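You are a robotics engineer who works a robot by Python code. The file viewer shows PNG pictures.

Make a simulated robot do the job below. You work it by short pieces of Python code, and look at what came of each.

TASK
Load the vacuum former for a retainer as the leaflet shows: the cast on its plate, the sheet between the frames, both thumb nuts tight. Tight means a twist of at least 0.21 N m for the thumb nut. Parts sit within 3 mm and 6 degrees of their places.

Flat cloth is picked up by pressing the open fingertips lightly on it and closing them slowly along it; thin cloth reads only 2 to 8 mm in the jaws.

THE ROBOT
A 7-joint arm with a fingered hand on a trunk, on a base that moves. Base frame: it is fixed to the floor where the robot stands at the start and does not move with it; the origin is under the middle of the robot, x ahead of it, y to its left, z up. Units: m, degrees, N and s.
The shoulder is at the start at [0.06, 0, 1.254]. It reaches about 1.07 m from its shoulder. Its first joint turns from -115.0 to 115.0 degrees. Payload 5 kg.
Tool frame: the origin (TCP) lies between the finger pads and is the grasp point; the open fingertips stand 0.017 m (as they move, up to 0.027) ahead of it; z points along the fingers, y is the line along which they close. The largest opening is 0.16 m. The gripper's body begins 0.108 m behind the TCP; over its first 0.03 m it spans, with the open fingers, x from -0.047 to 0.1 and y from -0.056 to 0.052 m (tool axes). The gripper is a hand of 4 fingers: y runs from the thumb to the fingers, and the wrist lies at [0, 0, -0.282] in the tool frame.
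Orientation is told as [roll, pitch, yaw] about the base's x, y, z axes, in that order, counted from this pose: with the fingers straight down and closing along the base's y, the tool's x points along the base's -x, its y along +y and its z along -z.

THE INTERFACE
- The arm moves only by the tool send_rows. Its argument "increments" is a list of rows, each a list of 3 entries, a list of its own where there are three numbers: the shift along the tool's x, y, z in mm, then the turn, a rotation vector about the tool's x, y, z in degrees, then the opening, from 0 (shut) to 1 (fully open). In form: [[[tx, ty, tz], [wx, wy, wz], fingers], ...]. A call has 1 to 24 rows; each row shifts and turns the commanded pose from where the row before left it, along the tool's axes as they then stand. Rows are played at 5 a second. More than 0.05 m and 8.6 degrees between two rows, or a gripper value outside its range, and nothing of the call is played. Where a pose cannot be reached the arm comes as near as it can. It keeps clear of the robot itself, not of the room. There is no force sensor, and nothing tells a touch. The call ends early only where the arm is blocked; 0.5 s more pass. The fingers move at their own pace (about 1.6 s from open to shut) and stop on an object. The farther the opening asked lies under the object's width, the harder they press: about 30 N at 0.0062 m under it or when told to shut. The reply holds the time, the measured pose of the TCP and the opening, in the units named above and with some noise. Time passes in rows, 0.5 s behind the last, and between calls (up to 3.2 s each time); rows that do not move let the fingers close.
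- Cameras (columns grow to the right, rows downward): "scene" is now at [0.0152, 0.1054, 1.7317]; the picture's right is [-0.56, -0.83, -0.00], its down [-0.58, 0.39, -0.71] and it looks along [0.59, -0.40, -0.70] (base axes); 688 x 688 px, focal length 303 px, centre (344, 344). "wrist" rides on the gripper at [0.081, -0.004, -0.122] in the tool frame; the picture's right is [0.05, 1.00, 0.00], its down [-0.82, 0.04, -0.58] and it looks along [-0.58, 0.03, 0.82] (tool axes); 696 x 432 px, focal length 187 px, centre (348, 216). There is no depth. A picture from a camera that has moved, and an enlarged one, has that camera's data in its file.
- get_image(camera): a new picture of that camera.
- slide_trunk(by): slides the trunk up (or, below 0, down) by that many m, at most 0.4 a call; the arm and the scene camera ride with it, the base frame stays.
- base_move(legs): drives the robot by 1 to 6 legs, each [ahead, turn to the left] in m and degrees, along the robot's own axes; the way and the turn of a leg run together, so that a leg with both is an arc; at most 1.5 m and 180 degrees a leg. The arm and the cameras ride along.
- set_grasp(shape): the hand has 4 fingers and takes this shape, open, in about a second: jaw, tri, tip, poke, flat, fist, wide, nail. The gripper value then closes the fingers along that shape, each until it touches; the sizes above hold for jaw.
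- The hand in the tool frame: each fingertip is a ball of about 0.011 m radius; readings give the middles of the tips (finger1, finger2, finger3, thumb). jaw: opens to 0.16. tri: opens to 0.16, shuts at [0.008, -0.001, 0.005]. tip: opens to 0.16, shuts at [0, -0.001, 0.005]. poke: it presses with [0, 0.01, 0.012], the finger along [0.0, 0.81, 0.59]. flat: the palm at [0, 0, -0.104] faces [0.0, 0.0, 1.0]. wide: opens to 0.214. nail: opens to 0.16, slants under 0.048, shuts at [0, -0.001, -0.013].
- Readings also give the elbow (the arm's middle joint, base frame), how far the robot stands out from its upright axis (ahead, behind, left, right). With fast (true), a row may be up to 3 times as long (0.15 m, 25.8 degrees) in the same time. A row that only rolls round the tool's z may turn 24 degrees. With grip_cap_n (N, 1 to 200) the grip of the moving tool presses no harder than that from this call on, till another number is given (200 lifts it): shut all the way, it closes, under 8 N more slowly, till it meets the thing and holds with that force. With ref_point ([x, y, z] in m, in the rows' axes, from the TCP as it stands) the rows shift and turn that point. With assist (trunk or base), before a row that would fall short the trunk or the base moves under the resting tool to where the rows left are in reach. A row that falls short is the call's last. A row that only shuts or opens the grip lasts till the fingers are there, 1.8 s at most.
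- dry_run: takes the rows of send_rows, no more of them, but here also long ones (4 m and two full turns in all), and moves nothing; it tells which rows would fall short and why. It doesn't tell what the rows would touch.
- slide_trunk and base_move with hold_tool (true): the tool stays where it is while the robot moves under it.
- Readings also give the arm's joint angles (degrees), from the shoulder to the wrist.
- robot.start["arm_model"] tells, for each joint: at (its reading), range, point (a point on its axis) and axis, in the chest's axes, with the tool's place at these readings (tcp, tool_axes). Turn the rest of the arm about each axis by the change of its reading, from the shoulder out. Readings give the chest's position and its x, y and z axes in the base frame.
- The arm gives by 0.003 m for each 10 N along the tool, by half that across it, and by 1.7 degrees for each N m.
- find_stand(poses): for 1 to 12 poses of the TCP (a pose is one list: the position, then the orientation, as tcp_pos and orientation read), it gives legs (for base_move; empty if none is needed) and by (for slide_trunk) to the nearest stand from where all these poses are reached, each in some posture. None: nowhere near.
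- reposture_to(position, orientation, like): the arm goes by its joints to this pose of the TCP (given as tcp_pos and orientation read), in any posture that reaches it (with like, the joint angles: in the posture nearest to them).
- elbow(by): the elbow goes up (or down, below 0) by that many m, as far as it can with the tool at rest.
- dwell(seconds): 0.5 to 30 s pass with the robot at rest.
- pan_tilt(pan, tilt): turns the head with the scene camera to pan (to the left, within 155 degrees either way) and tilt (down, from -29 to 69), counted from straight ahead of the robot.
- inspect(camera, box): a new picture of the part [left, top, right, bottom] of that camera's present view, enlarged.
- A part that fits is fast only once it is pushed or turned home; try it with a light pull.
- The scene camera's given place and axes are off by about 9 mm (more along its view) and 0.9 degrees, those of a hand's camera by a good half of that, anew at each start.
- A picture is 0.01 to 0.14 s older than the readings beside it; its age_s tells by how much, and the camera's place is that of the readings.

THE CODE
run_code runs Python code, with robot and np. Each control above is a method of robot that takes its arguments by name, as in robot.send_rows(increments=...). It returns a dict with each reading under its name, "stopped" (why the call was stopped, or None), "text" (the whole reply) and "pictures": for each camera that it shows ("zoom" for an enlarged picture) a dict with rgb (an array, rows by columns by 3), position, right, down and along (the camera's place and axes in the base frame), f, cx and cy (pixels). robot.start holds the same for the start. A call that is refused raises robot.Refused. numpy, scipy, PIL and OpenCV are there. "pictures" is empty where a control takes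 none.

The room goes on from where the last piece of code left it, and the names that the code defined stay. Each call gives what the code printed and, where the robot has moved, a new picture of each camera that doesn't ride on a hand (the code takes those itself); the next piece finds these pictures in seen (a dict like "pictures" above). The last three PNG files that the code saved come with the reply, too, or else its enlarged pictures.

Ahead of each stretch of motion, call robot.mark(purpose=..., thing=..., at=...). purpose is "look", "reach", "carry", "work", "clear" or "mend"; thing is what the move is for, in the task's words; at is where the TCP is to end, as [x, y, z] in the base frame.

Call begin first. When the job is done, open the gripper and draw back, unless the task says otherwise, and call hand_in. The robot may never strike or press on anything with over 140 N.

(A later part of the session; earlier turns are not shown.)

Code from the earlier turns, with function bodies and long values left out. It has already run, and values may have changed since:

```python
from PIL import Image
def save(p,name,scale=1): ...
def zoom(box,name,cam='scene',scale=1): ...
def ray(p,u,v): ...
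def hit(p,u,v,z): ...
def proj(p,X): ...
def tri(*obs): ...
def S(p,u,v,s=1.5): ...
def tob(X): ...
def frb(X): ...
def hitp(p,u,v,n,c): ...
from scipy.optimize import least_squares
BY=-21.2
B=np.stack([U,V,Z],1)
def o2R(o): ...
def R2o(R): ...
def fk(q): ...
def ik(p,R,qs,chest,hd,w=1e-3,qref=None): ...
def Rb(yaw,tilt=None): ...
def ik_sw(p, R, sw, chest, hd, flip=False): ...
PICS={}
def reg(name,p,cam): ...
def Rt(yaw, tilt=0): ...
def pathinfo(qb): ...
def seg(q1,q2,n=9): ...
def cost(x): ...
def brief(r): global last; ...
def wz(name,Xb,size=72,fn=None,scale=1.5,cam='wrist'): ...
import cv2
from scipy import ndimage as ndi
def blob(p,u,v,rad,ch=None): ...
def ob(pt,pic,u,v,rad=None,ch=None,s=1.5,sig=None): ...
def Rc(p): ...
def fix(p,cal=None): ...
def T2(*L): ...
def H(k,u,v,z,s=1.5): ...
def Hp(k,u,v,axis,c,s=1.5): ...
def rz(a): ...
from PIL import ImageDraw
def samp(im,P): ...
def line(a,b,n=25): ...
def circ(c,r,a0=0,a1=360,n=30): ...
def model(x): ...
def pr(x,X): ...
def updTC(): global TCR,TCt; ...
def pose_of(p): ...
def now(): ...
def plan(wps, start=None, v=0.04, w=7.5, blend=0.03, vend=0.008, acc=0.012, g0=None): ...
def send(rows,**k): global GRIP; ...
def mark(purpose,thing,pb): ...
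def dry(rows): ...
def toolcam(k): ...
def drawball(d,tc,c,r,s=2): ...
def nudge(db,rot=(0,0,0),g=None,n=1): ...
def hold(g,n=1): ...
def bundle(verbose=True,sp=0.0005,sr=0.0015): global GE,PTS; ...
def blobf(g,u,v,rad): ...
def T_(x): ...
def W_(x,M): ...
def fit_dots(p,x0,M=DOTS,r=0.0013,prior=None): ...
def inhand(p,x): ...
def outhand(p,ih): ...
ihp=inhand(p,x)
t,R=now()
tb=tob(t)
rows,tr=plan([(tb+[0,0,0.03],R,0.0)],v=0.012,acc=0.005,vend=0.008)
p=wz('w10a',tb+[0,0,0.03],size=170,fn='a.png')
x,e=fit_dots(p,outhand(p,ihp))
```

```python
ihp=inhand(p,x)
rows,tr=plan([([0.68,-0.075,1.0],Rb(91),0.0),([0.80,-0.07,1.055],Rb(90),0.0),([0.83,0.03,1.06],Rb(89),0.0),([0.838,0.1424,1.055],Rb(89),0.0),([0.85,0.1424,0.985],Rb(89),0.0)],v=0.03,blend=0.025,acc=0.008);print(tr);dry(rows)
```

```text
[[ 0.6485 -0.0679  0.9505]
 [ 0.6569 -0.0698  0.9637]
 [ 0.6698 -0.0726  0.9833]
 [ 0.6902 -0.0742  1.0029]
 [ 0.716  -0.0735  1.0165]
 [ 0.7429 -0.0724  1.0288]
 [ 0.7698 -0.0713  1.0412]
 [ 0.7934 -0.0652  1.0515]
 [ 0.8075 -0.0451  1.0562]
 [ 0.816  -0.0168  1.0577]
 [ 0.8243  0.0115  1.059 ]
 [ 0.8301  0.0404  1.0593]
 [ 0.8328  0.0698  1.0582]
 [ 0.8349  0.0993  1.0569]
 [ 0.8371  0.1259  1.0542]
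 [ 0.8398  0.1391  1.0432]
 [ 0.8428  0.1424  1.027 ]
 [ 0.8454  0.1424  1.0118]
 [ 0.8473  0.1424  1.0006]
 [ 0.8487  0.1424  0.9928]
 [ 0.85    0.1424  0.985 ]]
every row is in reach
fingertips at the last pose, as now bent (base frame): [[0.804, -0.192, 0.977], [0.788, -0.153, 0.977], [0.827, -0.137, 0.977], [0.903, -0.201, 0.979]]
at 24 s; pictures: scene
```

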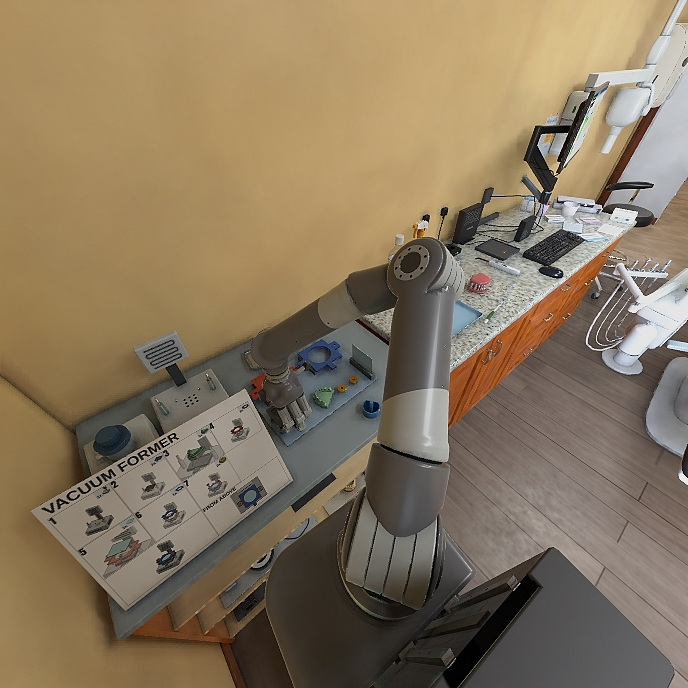

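```python
r=send(rows)
w11=reg('w11',robot.get_image(camera='wrist')['pictures']['wrist'],'w');save(w11,'a.png',1.5)
p=wz('w11a',[0.868,0.1424,0.97],size=150);x,e=fit_dots(p,outhand(p,ihp));print(x,e,inhand(p,x)[0])
wz('w11b',[0.885,0.068,0.99],size=130,fn='b.png')
wz('s11',[0.87,0.1424,1.0],size=115,fn='c.png',cam='scene')
```

```text
t 28.1 tcp_b [0.8517 0.1412 0.9808] ori [0.5, -0.2, 67.6] w 0.0788 q [11.9, 67.7, 56.8, 70.2, 148.5, -82.7, 63.9] elb [ 0.54 -0.07  1.38] chz 1.2541 stop None
 actual [0.8519 0.1404 0.9819] [ 0.42 -0.11 88.73] tips [[0.03, 0.0332, 0.0062], [0.0001, 0.0621, 0.0062], [-0.0301, 0.032, 0.0064], [0.0004, -0.0633, 0.0039]]
[ 0.8685  0.1398  0.9672  0.0986  0.3747 -1.2751] 0.11486119560908062 [ 0.0003 -0.0167  0.0146]
at 28 s; pictures: scene, a.png, b.png, c.png
```

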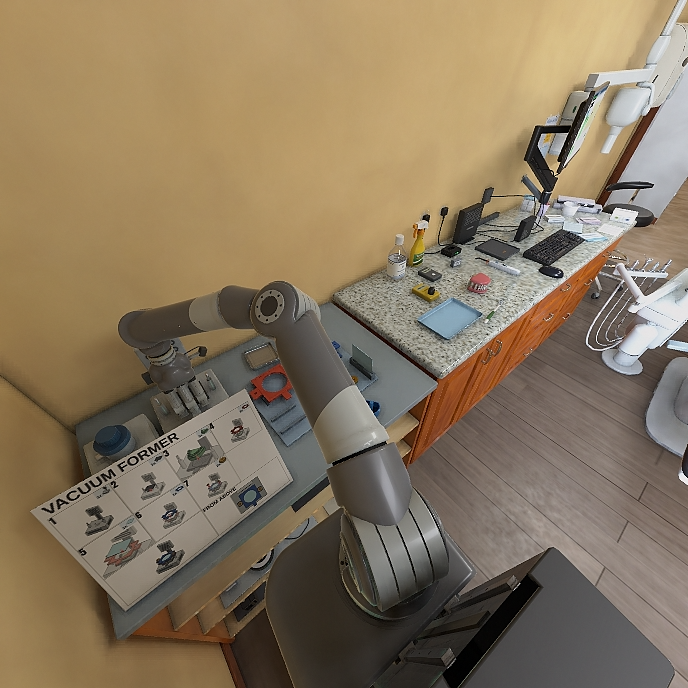

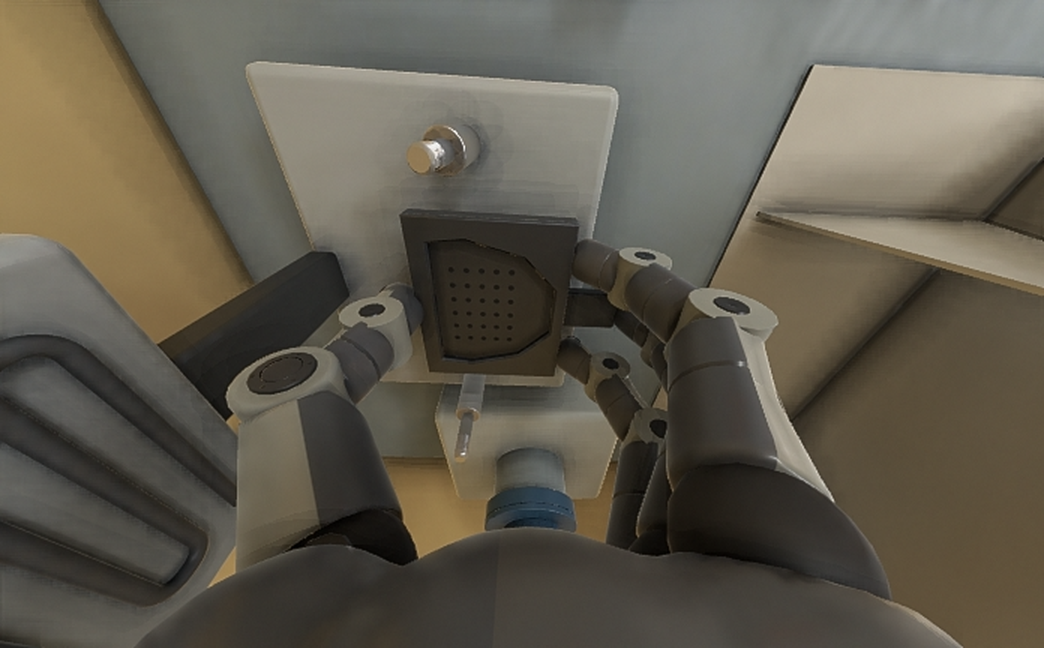

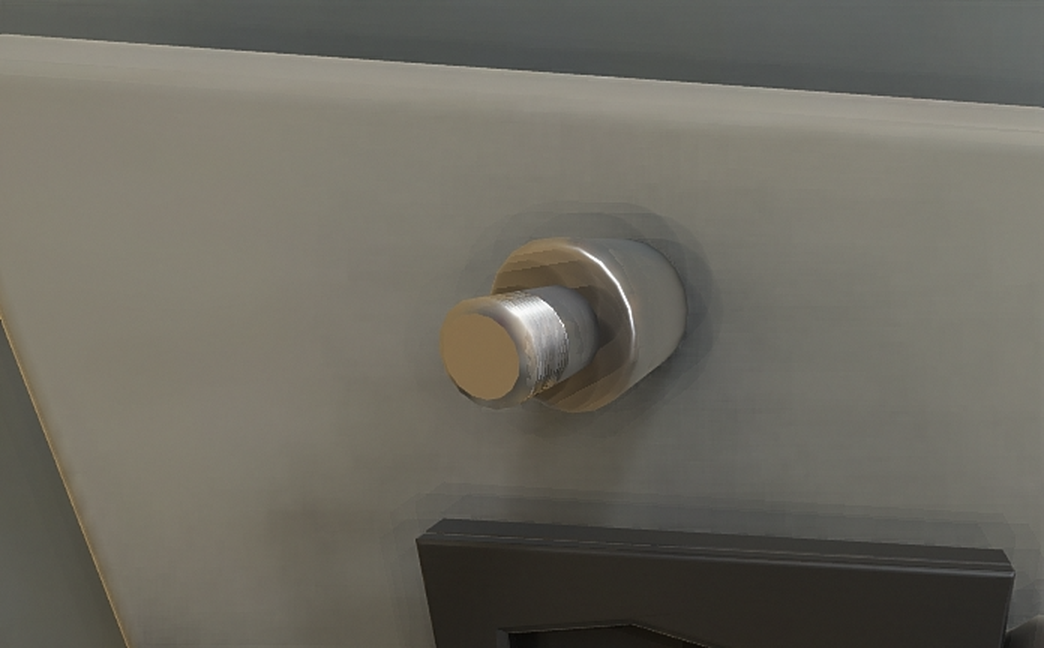

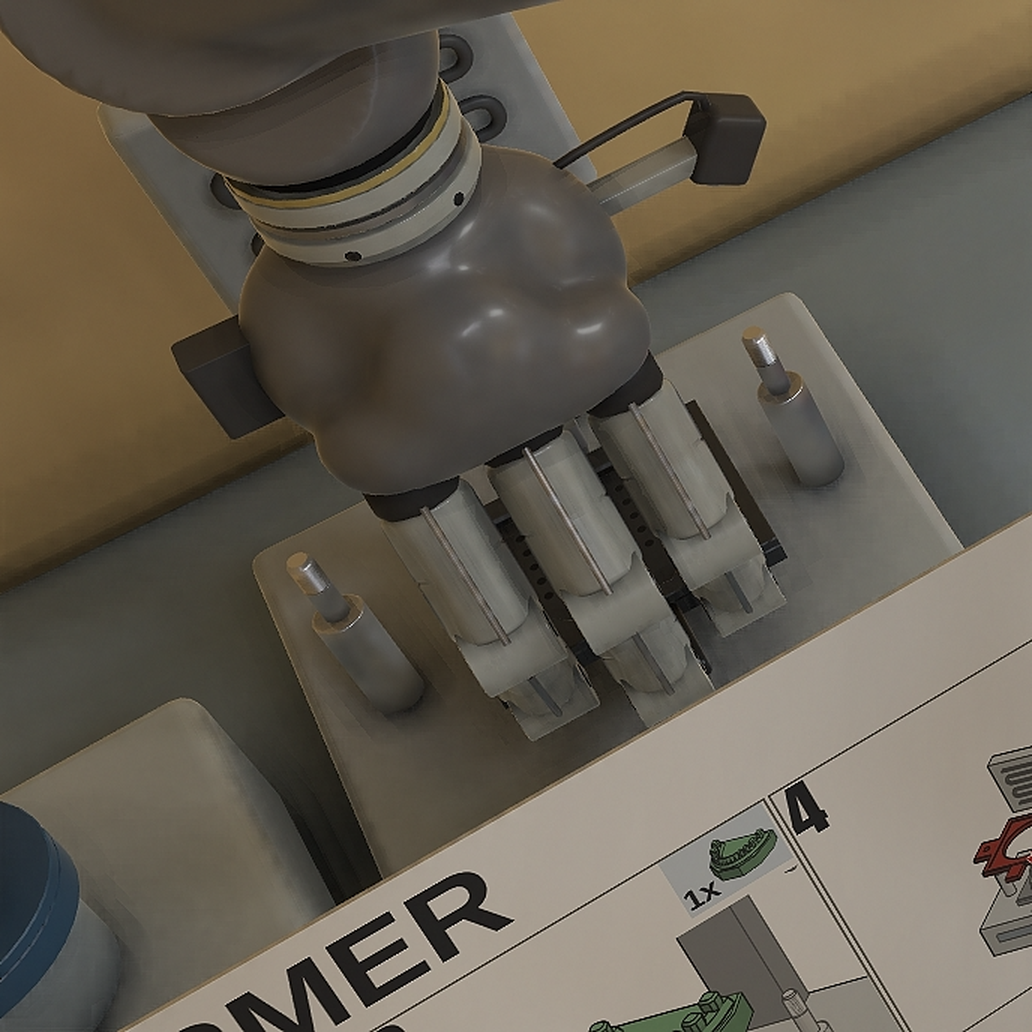

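```python
xp=x.copy()
wz('w11c',[0.887,0.217,0.99],size=72)
wz('w11d',[0.885,0.068,0.99],size=72)
HS=0.048;HT=0.0765;PB=0.0745
def former_curves():
    out=[]
    for b in(PB,-PB):
        out+=[circ((0,b,0),.008,n=48),circ((0,b,HS),.008,n=48),circ((0,b,HS),.0039,n=32),circ((0,b,HT-.0012),.004,n=32),circ((0,b,HT),.0029,n=32)]
    return out
def overlay(k,curves,fn,s=1.5,col=(0,255,0)):
    q=fix(PICS[k]);h,w=q['rgb'].shape[:2];im=Image.fromarray(q['rgb']).resize((int(w*s),int(h*s)),Image.LANCZOS);d=ImageDraw.Draw(im)
    for c in curves:
        for a in np.atleast_2d(proj(q,c))*s: d.ellipse([a[0]-1,a[1]-1,a[0]+.5,a[1]+.5],fill=col)
    im.save(fn)
xf=np.array([0.8858,0.1424,0.9413,0,0,-1.0])
overlay('w11c',[W_(xf,c) for c in former_curves()],'a.png');overlay('w11d',[W_(xf,c) for c in former_curves()],'b.png');overlay('A1',[W_(xf,c) for c in former_curves()],'c.png')
```

```text
at 28 s; pictures: a.png, b.png, c.png
```

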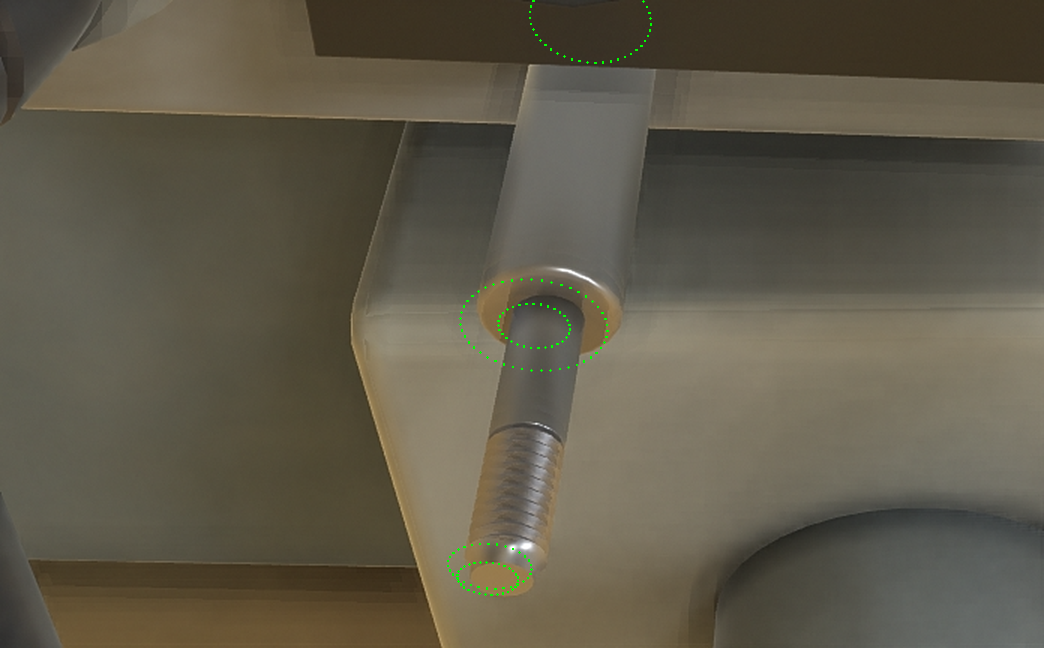

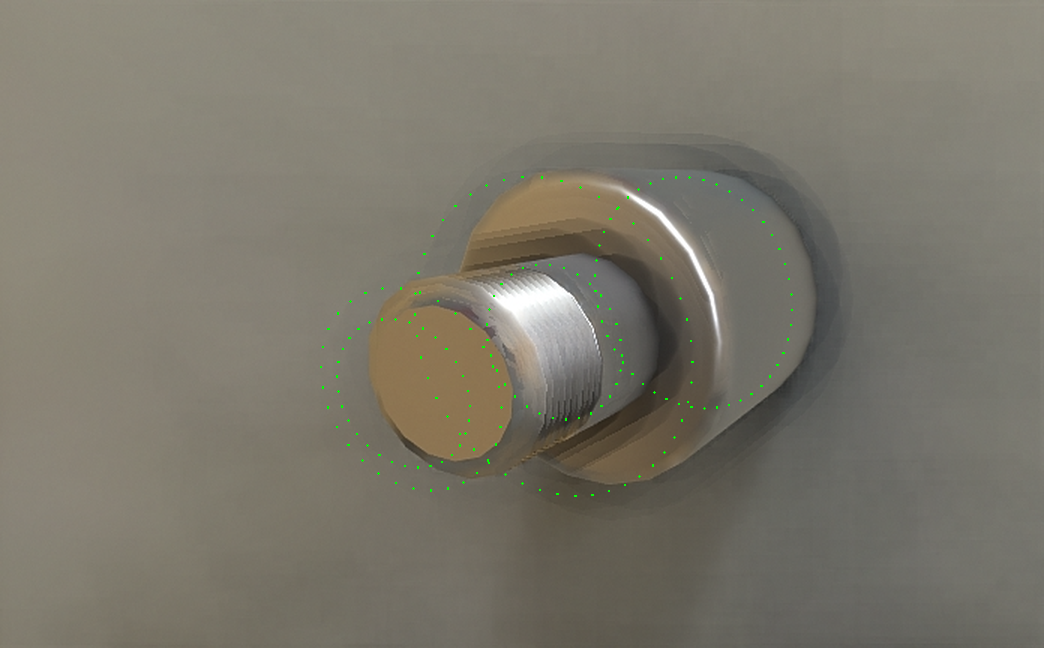

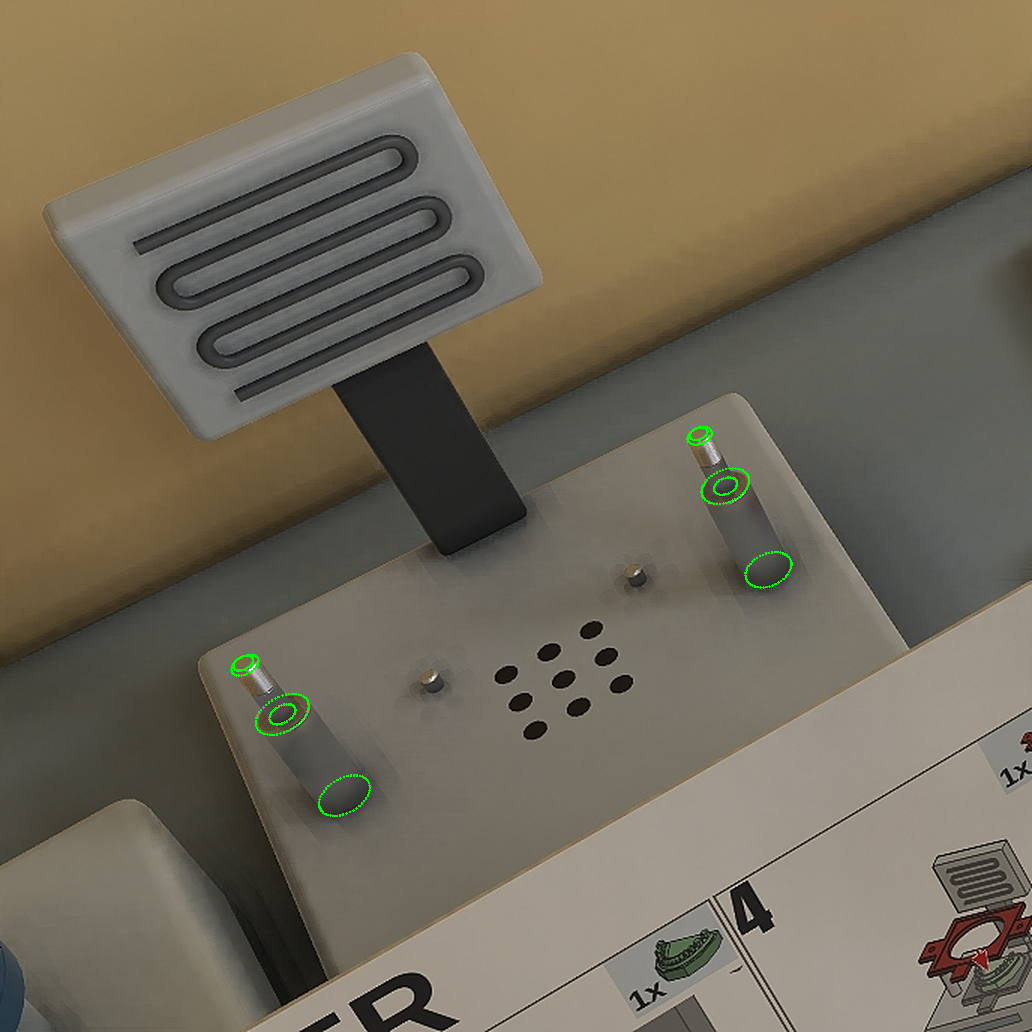

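```python
ob('postR','w11d',441,383,sig=1.5);ob('postR','A4',678,192,sig=1.5);ob('postR','w4b',245,534,sig=2)
ob('postL','w11c',502,580,sig=1.2)
for k,u,v,sg in [('w11d',594,327.5,1.5),('A1',726,487,1),('A4',723,283,1.5),('w4b',447,338,2)]: ob('shR',k,u,v,sig=sg)
for k,u,v,sg in [('w11c',548.5,317.5,1.2),('A1',283,711,1)]: ob('shL',k,u,v,sig=sg)
for k,u,v,sg in [('w11d',718,285.5,2),('A4',786,417,2)]: ob('baR',k,u,v,sig=sg)
bundle(False)
for n in('postR','postL','shR','shL','baR','vC','vBL','vBR','vFL','vFR','pinR','pinL'):print(n,PTS[n])
print(GE['w11d'][:3]*1e3,np.degrees(GE['w11d'][3:]))
def fit_former(obs,x0,HS_,HT_,PB_):
    M={'tR':(0,-PB_,HT_),'tL':(0,PB_,HT_),'sR':(0,-PB_,HS_),'sL':(0,PB_,HS_),'bR':(0,-PB_,0),'bL':(0,PB_,0)}
    def f(y): return np.r_[np.concatenate([(proj(fix(PICS[k]),W_(y,M[n]))-np.array([u,v])/1.5)/sg for n,k,u,v,sg in obs]),y[3:5]/0.15]
    s=least_squares(f,x0,x_scale=[1e-3]*3+[1]*3);return s.x,s.fun.round(1)
O11=[('tR','w11d',441,383,1.5),('sR','w11d',594,327.5,1.5),('bR','w11d',718,285.5,2.5),('tL','w11c',502,580,1.2),('sL','w11c',548.5,317.5,1.2)]
for pb in(0.074,0.0745,0.075): print(pb,fit_former(O11,xf,0.0475,0.0770,pb))
print(fit_dots(PICS['w11a'],xp))
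```

```text
w [ 0.1509  0.0858 -0.8623] [ 0.1426  0.0914 -0.1685] sd [1.1859 1.1283 1.3098] s [ 1.2459  9.404  -4.7779] [ 0.1562 -0.6206  0.4285] rms 0.4454873248170206
postR [0.8819 0.0678 1.0189]
postL [0.8847 0.2155 1.0193]
shR [0.8815 0.0676 0.99  ]
shL [0.8847 0.2151 0.9903]
baR [0.8816 0.0677 0.9438]
vC [0.8832 0.1417 0.9423]
vBL [0.8982 0.1563 0.9425]
vBR [0.8978 0.1264 0.9424]
vFL [0.8685 0.1569 0.9423]
vFR [0.8679 0.127  0.9423]
pinR [0.9084 0.1051 0.9478]
pinL [0.9094 0.1768 0.9476]
[-0.2817  0.1254 -0.0085] [-0.0356 -0.0247 -0.0083]
0.074 (array([ 0.8828,  0.1414,  0.9422, -0.1105,  0.0411, -1.2042]), array([ 0.8, -0.8, -1.3,  1. ,  0.7, -0.1, -0.1,  0.3,  0.1, -0.2, -0.7,
        0.3]))
0.0745 (array([ 0.883 ,  0.1419,  0.9416, -0.1331,  0.0672, -1.2106]), array([ 0.9, -0.8, -1.4,  1. ,  0.5, -0.2, -0. , -0.1,  0. ,  0.3, -0.9,
        0.4]))
0.075 (array([ 0.8831,  0.1425,  0.941 , -0.1554,  0.093 , -1.217 ]), array([ 1. , -0.9, -1.5,  1. ,  0.4, -0.2,  0. , -0.5, -0. ,  0.8, -1. ,
        0.6]))
(array([ 0.8676,  0.1403,  0.9673,  0.1358,  0.3558, -1.2386]), np.float64(0.11486482042891027))
at 28 s; pictures: none, as the robot has not moved
```

```python
PB=0.074;HS=0.0475;HT=0.0768
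xf,_=fit_former(O11,xf,HS,HT,PB);xp,_=fit_dots(PICS['w11a'],xp);ihp=inhand(PICS['w11a'],xp)
def tcp_for(xobj,ih):
    Ro,to=T_(xobj);R=B@Ro@ih[1].T;return tob(frb(to)-R@ih[0]),R
tb,R=tcp_for(xf+[0,0,0.0085,0,0,0],ihp);print(tb,R2o(R)-[0,0,BY])
rows,tr=plan([(tb+[-0.003,0,0.003],R,0.0),(tb,R,0.0)],v=0.008,vend=0.002,acc=0.003,blend=0.003);r=send(rows)
p=wz('w12a',tb+[0.017,0,-0.01],size=150);xp,e=fit_dots(p,outhand(p,ihp));print(xp,e,inhand(p,xp)[0])
wz('w12c',[0.885,0.2155,0.99],size=90);wz('w12d',[0.882,0.068,0.99],size=120)
overlay('w12c',[W_(xf,c) for c in former_curves()],'a.png');overlay('w12d',[W_(xf,c) for c in former_curves()],'b.png')
save(reg('w12',robot.get_image(camera='wrist')['pictures']['wrist'],'w'),'c.png',1.5)
```

```text
[0.8671 0.1416 0.9654] [ 0.1225  0.1513 88.7567]
t 29.5 tcp_b [0.8663 0.1423 0.9659] ori [0.1, 0.3, 67.6] w 0.0788 q [9.9, 70.3, 55.8, 66.1, 147.6, -82.8, 62.7] elb [ 0.55 -0.06  1.37] chz 1.2541 stop None
 actual [0.8669 0.1429 0.9655] [ 0.02  0.12 88.84] tips [[0.03, 0.0332, 0.0062], [0.0001, 0.0621, 0.0062], [-0.0301, 0.032, 0.0064], [0.0004, -0.0633, 0.0039]]
[ 0.8827  0.1427  0.9509 -0.1196 -0.1076 -1.1502] 0.1241384276530045 [-0.0001 -0.0158  0.0145]
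at 30 s; pictures: scene, a.png, b.png, c.png
```

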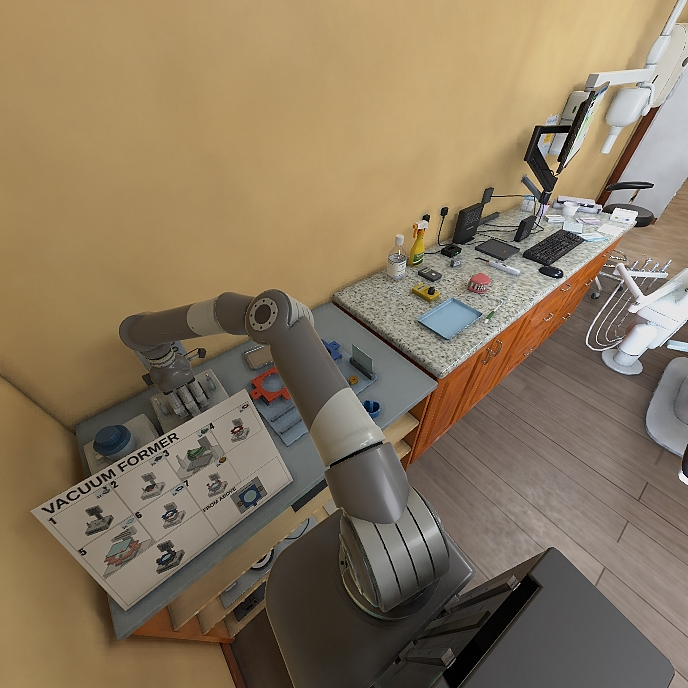

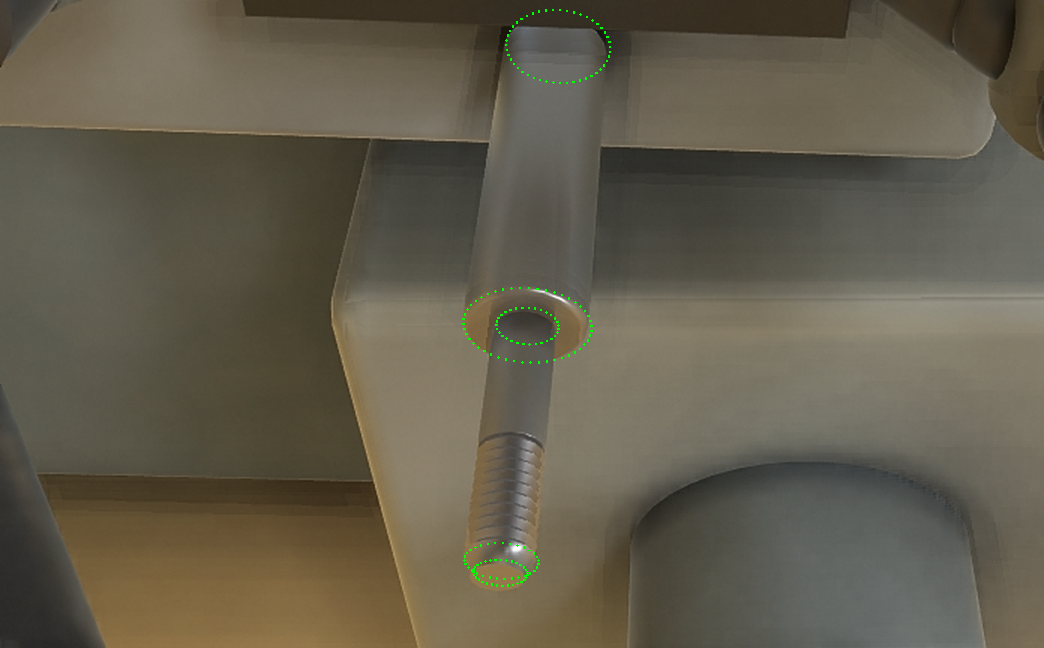

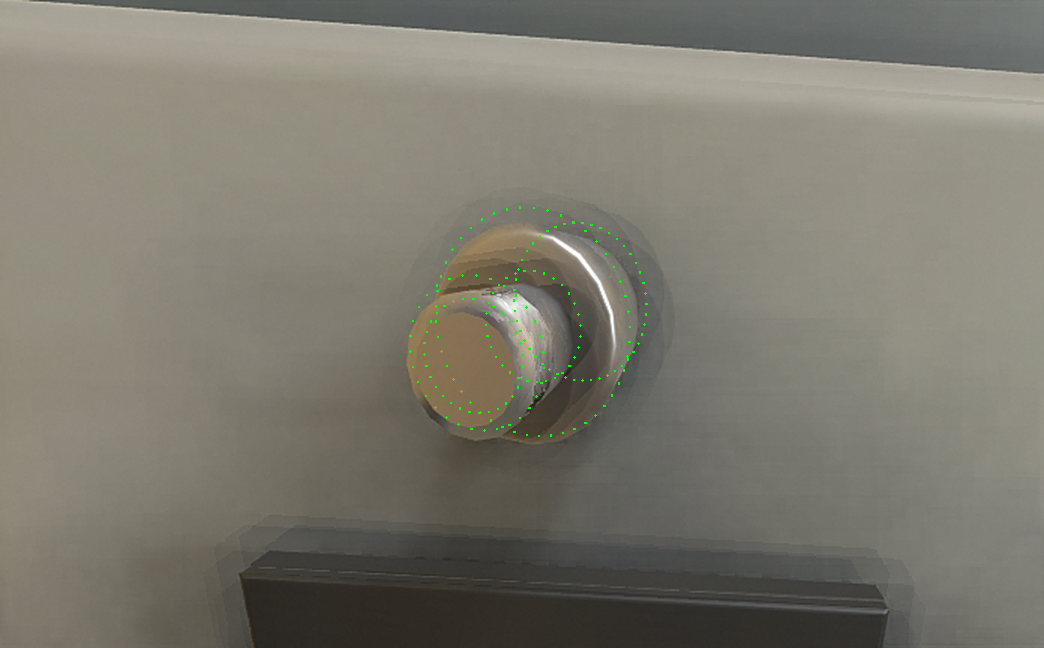

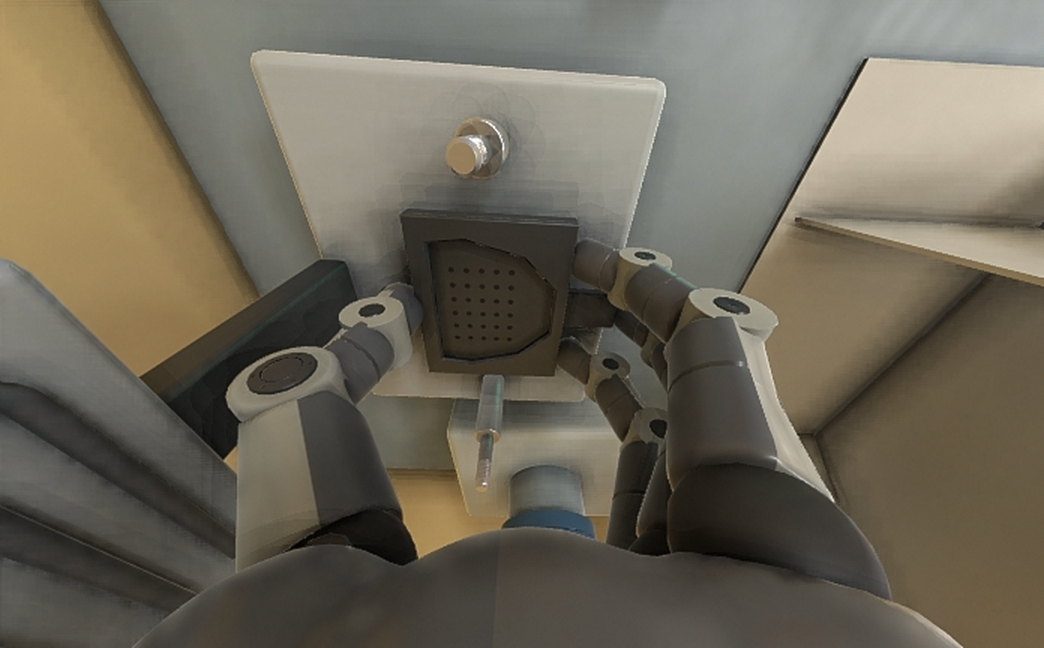

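```python
O12=[('tR','w12d',467,370,1.5),('sR','w12d',524.5,335,1.5),('bR','w12d',572.5,311,3),('tL','w12c',497.5,576,1.2),('sL','w12c',523.5,327,1.2)]
xf2,res=fit_former(O12,xf,HS,HT,PB);print(xf2,res);print('plate-former mm',(xp-xf2)[:3]*1e3,(xp-xf2)[3:])
```

```text
[ 0.8835  0.1421  0.9422 -0.0771 -0.0865 -1.1446] [-0.6 -0.6  0.7  0.7  0.4  0.  -0.3 -0.7  0.3  0.9 -0.5 -0.6]
plate-former mm [-0.8613  0.6183  8.7321] [-0.0425 -0.021  -0.0056]
at 30 s; pictures: none, as the robot has not moved
```

```python
def track(kref,Xref,pnew,Xguess,half=0.005,srch=25,mask=None):
    # Xref: bench point as seen in kref; returns its pixel in pnew (1.5x units) by warping the level patch around it
    a,b=fix(PICS[kref]),fix(pnew);c=proj(b,frb(Xguess));sc_=np.linalg.norm(proj(b,frb(np.array(Xguess)+[half,0,0]))-c);n=int(sc_)
    yy,xx=np.mgrid[-n:n+1,-n:n+1];d=b['along']+np.outer(c[0]+xx.ravel()-b['cx'],b['right'])/b['f']+np.outer(c[1]+yy.ravel()-b['cy'],b['down'])/b['f']
    Xw=b['position']+d*((Xguess[2]-b['position'][2])/d[:,2])[:,None];uv=proj(a,Xw-frb(Xguess)+frb(Xref))
    def G(p): 
        im=ndi.gaussian_filter(np.asarray(p['rgb']).astype(np.float32),(1,1,0));return np.sqrt(sum(ndi.sobel(im[...,k],ax)**2 for k in range(3) for ax in(0,1)))**0.6
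    T=ndi.map_coordinates(G(a),[uv[:,1]-.5,uv[:,0]-.5],order=1).reshape(xx.shape).astype(np.float32)
    yy,xx=np.mgrid[-n-srch:n+srch+1,-n-srch:n+srch+1];I=ndi.map_coordinates(G(b),[c[1]+yy-.5,c[0]+xx-.5],order=1).astype(np.float32)
    m=cv2.matchTemplate(I,T,cv2.TM_CCOEFF_NORMED);j,i=np.unravel_index(m.argmax(),m.shape)
    def sub(l,m_,r): return 0.5*(l-r)/(l-2*m_+r)
    if 0<j<2*srch and 0<i<2*srch: o=np.array([i+sub(*m[j,i-1:i+2]),j+sub(*m[j-1:j+2,i])])-srch
    else: o=np.array([i,j])-srch
    return (c+o)*1.5,float(m.max())
def former_now(tag,xg,feats=('tR','sR','tL','sL')):
    M={'tR':(0,-PB,HT),'tL':(0,PB,HT),'sR':(0,-PB,HS),'sL':(0,PB,HS)};obs=[]
    wz(tag+'c',tob(W_(xg,(0,PB,0.06))),size=90);wz(tag+'d',tob(W_(xg,(0,-PB,0.06))),size=120)
    for n in feats:
        k='d' if n[1]=='R' else 'c'
        uv,q=track('w12'+k,tob(W_(xf2,M[n])),PICS[tag+k],tob(W_(xg,M[n])),half=0.0045 if n[0]=='t' else 0.009);obs.append((n,tag+k,*uv,1.5));print(n,uv.round(1),round(q,2),end='; ')
    x,res=fit_former(obs,xg,HS,HT,PB);print('former',x,res);return x
print(former_now('w12x',xf)-xf2)
r=send(nudge([0.85,-0.6,-1.5])+nudge([0,0,-4.8],n=3))
p=wz('w13a',[0.883,0.142,0.955],size=150,fn='a.png');xp,e=fit_dots(p,outhand(p,ihp));print(xp,e,inhand(p,xp)[0])
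xf3=former_now('w13',xf2);print('plate-former mm',(xp-xf3)[:3]*1e3,(xp-xf3)[3:])
```

```text
tR [476.3 369. ] 0.94; sR [536.6 337.2] 0.96; tL [504.2 481.4] 0.98; sL [531.1 235. ] 0.96; former [ 0.8835  0.1422  0.9421 -0.006  -0.016  -1.1344] [-0.1 -0.1  0.2  0.1 -0.1 -0.1  0.1  0.1 -0.  -0.1]
[-0.      0.0001 -0.0001  0.0711  0.0705  0.0102]
t 30.6 tcp_b [0.8671 0.1418 0.9593] ori [0.1, 0.2, 67.6] w 0.0788 q [9.8, 70.7, 55.6, 65.8, 147.3, -82.4, 62.5] elb [ 0.55 -0.06  1.36] chz 1.2542 stop None
 actual [0.8672 0.1418 0.9618] [ 0.07  0.14 88.85] tips [[0.03, 0.0332, 0.0062], [0.0001, 0.0621, 0.0062], [-0.0301, 0.032, 0.0064], [0.0004, -0.0633, 0.0039]]
[ 0.8829  0.1416  0.9473 -0.0436  0.0429 -1.1426] 0.11650308551488639 [-0.0001 -0.0158  0.0145]
tR [494.3 360.1] 0.84; sR [557.1 320.9] 0.81; tL [511.  497.3] 0.97; sL [538.1 238.6] 0.96; former [ 0.8825  0.1419  0.9433  0.0045  0.0312 -1.098 ] [ 0.3  0.1 -0.4 -0.1  0.1  0.  -0.1  0.   0.   0.2]
plate-former mm [ 0.4319 -0.2933  4.058 ] [-0.048   0.0117 -0.0446]
at 31 s; pictures: scene, a.png
```

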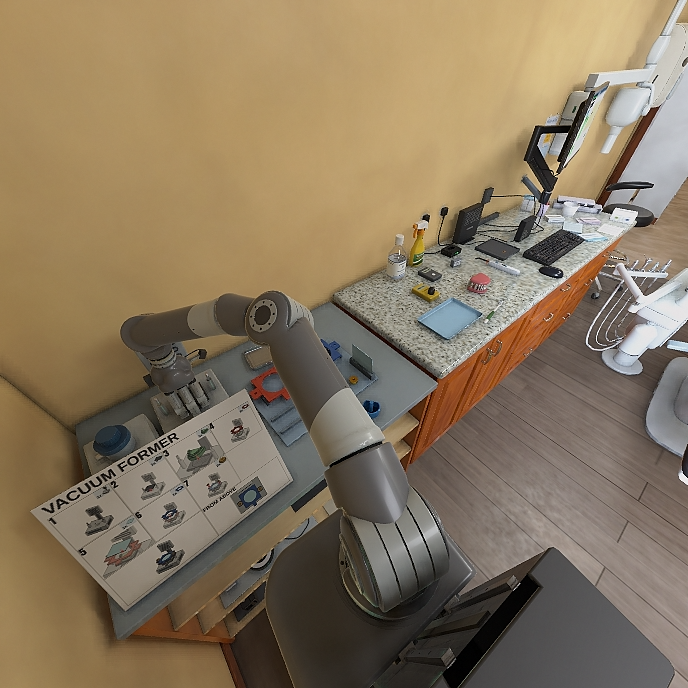

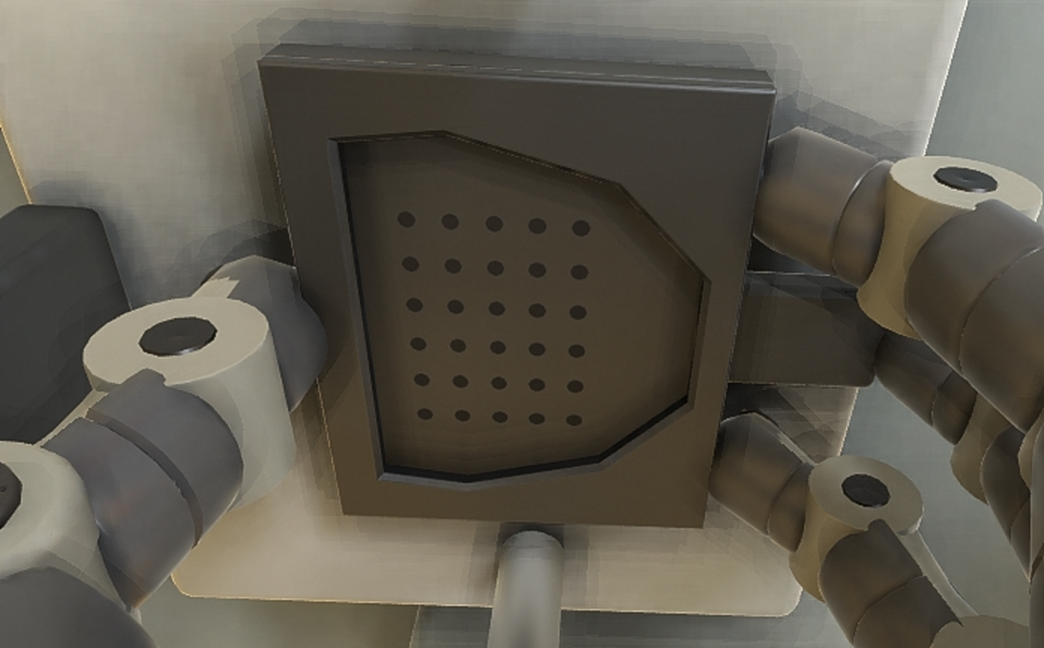

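```python
r=send(nudge([-0.2,0.15,-2.8],n=2))
p=wz('w14a',[0.883,0.142,0.955],size=150,fn='a.png');xp,e=fit_dots(p,outhand(p,ihp));print(xp,e,inhand(p,xp)[0])
xf3=former_now('w14',xf2);print('plate-former mm',(xp-xf3)[:3]*1e3,(xp-xf3)[3:])
```

```text
t 31.1 tcp_b [0.867  0.1418 0.959 ] ori [0.1, 0.2, 67.6] w 0.0789 q [9.7, 70.9, 55.6, 65.5, 147.4, -82.5, 62.3] elb [ 0.55 -0.06  1.36] chz 1.2543 stop None
 actual [0.8671 0.1419 0.9614] [ 0.14  0.07 88.87] tips [[0.03, 0.0332, 0.0062], [0.0001, 0.0621, 0.0062], [-0.0301, 0.032, 0.0064], [0.0004, -0.0633, 0.0039]]
[ 0.8829  0.1417  0.947   0.0443  0.1375 -1.1193] 0.11322423279718123 [-0.0001 -0.0158  0.0145]
tR [493.8 360.1] 0.84; sR [556.7 320.1] 0.81; tL [510.6 492. ] 0.96; sL [537.8 232.6] 0.95; former [ 0.8825  0.1419  0.9431  0.0038  0.0347 -1.0935] [ 0.3  0.1 -0.5 -0.1  0.1  0.  -0.1 -0.   0.   0.2]
plate-former mm [ 0.4101 -0.157   3.809 ] [ 0.0406  0.1028 -0.0258]
at 31 s; pictures: scene, a.png
```

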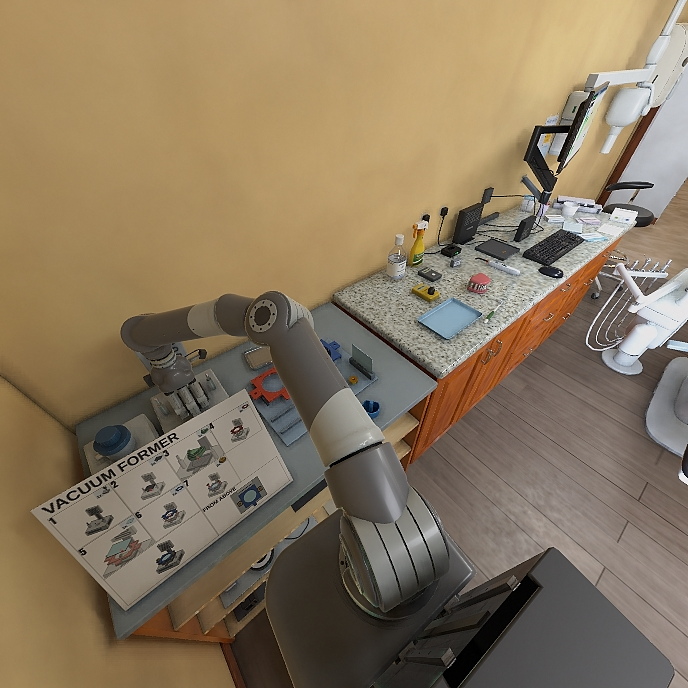

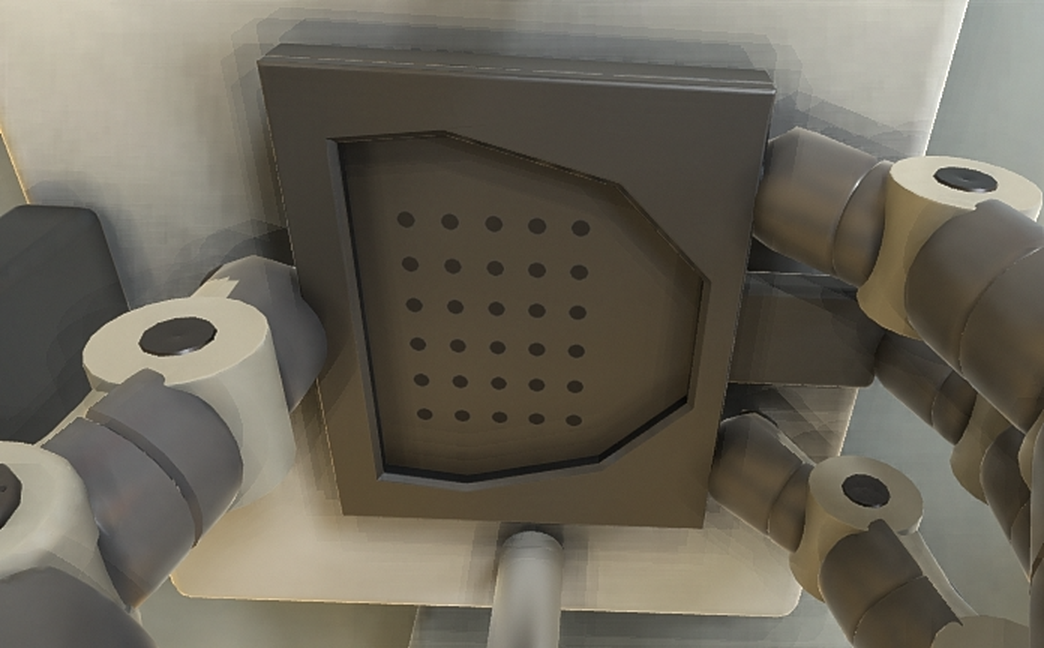

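```python
mark('clear','plate',[0.84,0.142,1.01])
GRIP=0.0
r=send(nudge([0,0,3.6])+hold(0.715,1))
p=wz('w15a',[0.883,0.142,0.95],size=150,fn='a.png');xp,e=fit_dots(p,xp);print(xp,e)
xf3=former_now('w15',xf2);print('plate-former mm',(xp-xf3)[:3]*1e3,(xp-xf3)[3:])
```

```text
t 32.9 tcp_b [0.8673 0.1419 0.9598] ori [0.0, 0.3, 67.6] w 0.1147 q [9.7, 70.7, 55.5, 65.8, 147.3, -82.3, 62.5] elb [ 0.55 -0.06  1.36] chz 1.2541 stop None
 actual [0.8673 0.142  0.9623] [ 0.01  0.16 88.85] tips [[0.03, 0.0667, 0.0055], [0.0005, 0.0687, 0.0069], [-0.0296, 0.0668, 0.0068], [0.0001, -0.0701, 0.0031]]
[ 0.8827  0.1423  0.9415  0.0062  0.0826 -1.0948] 0.10900051561006761
tR [497.5 355.4] 0.87; sR [559.4 317.8] 0.84; tL [512.3 491.4] 0.97; sL [539.5 234.1] 0.97; former [ 0.8825  0.1419  0.9432  0.0016  0.0302 -1.103 ] [ 0.3  0.1 -0.4 -0.1  0.1  0.  -0.1  0.   0.   0.2]
plate-former mm [ 0.2428  0.4182 -1.7016] [0.0046 0.0524 0.0082]
at 33 s; pictures: scene, a.png
```

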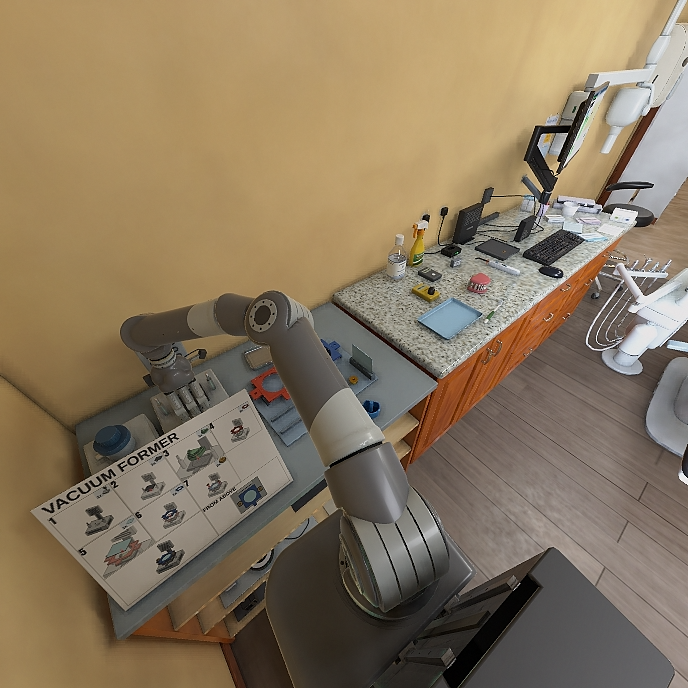

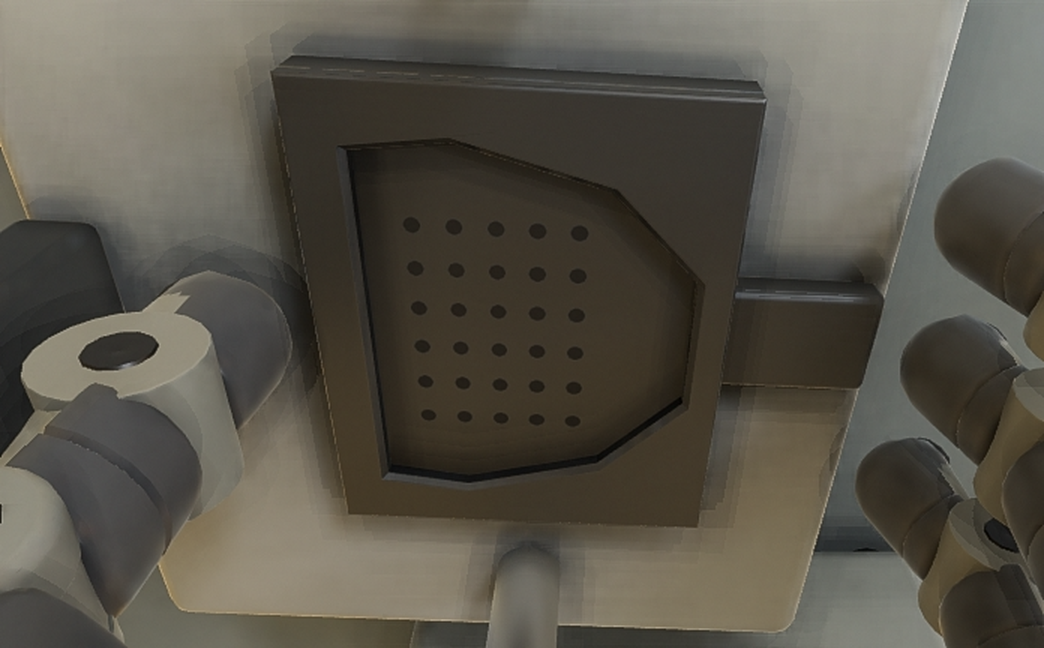

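```python
xplate=xp.copy()
print('mat',T2(('w3a',808,571),('A2',441,905),('w4a',781,482)),T2(('A3',832,518),('w2a',872,44)))
print(T2(('w3b',481,152),('A2',862,404),('w2b',697,131),('w3c',912,85)),T2(('w3b',635,543),('A2',803,555),('w2b',830,316),('s4a',988,455)))
print('bottom L',T2(('A2',801,574),('w2b',840,296),('s4a',986,473)),'bottom R',T2(('A2',862,422),('w2b',704,119)))
co=[(481,152),(399,198),(301,332),(281,470),(350,597),(451,629),(577,592),(635,543)]
for zc in (0.9025,):
    P=np.array([H('w3b',*q,zc) for q in co]);mid=(P[0]+P[7])/2;fr=(P[3]+P[4])/2;d=(mid-fr)[:2];a=np.degrees(np.arctan2(d[1],d[0]));bk=P[0]-P[7]
    print(a,np.degrees(np.arctan2(bk[1],bk[0]))-90,(mid+fr)/2);print((P-(mid+fr)/2)@rz(a))
print('teeth',T2(('w3b',428,228),('A2',820,388),('w2b',656,182)),T2(('w3b',567,551),('A2',767,508),('w2b',770,337)),T2(('w3b',328,409),('A2',733,394),('w2b',617,266)))
Image.fromarray(PICS['A2']['rgb']).crop((430,235,660,400)).resize((1380,990),Image.LANCZOS).save('a.png')
Image.fromarray(PICS['w4']['rgb']).crop((290,0,450,70)).resize((1280,560),Image.LANCZOS).save('b.png')
```

```text
mat (array([ 0.5857, -0.0158,  0.8881]), [0.7, 0.2, 0.8]) (array([ 0.5957, -0.4025,  0.8866]), [0.7, 0.7])
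(array([ 0.6444, -0.242 ,  0.9013]), [0.7, 2.3, 2.4, 1.0]) (array([ 0.6079, -0.185 ,  0.9009]), [1.4, 0.7, 0.2, 1.1])
bottom L (array([ 0.6088, -0.1851,  0.8886]), [0.7, 0.6, 0.4]) bottom R (array([ 0.6446, -0.2427,  0.8915]), [1.3, 1.3])
-147.76164082947554 -147.87061660782825 [ 0.6515 -0.1967  0.9025]
[[ 0.0295  0.0339  0.    ]
 [ 0.0132  0.0359  0.    ]
 [-0.0135  0.0289  0.    ]
 [-0.0295  0.0129  0.    ]
 [-0.0293 -0.0129  0.    ]
 [-0.013  -0.0287  0.    ]
 [ 0.0146 -0.0359  0.    ]
 [ 0.0293 -0.0339  0.    ]]
teeth (array([ 0.6537, -0.2299,  0.914 ]), [1.3, 1.2, 1.0]) (array([ 0.624 , -0.1827,  0.914 ]), [1.0, 1.0, 1.1]) (array([ 0.6716, -0.2027,  0.9163]), [1.0, 0.9, 0.8])
at 33 s; pictures: a.png, b.png
```

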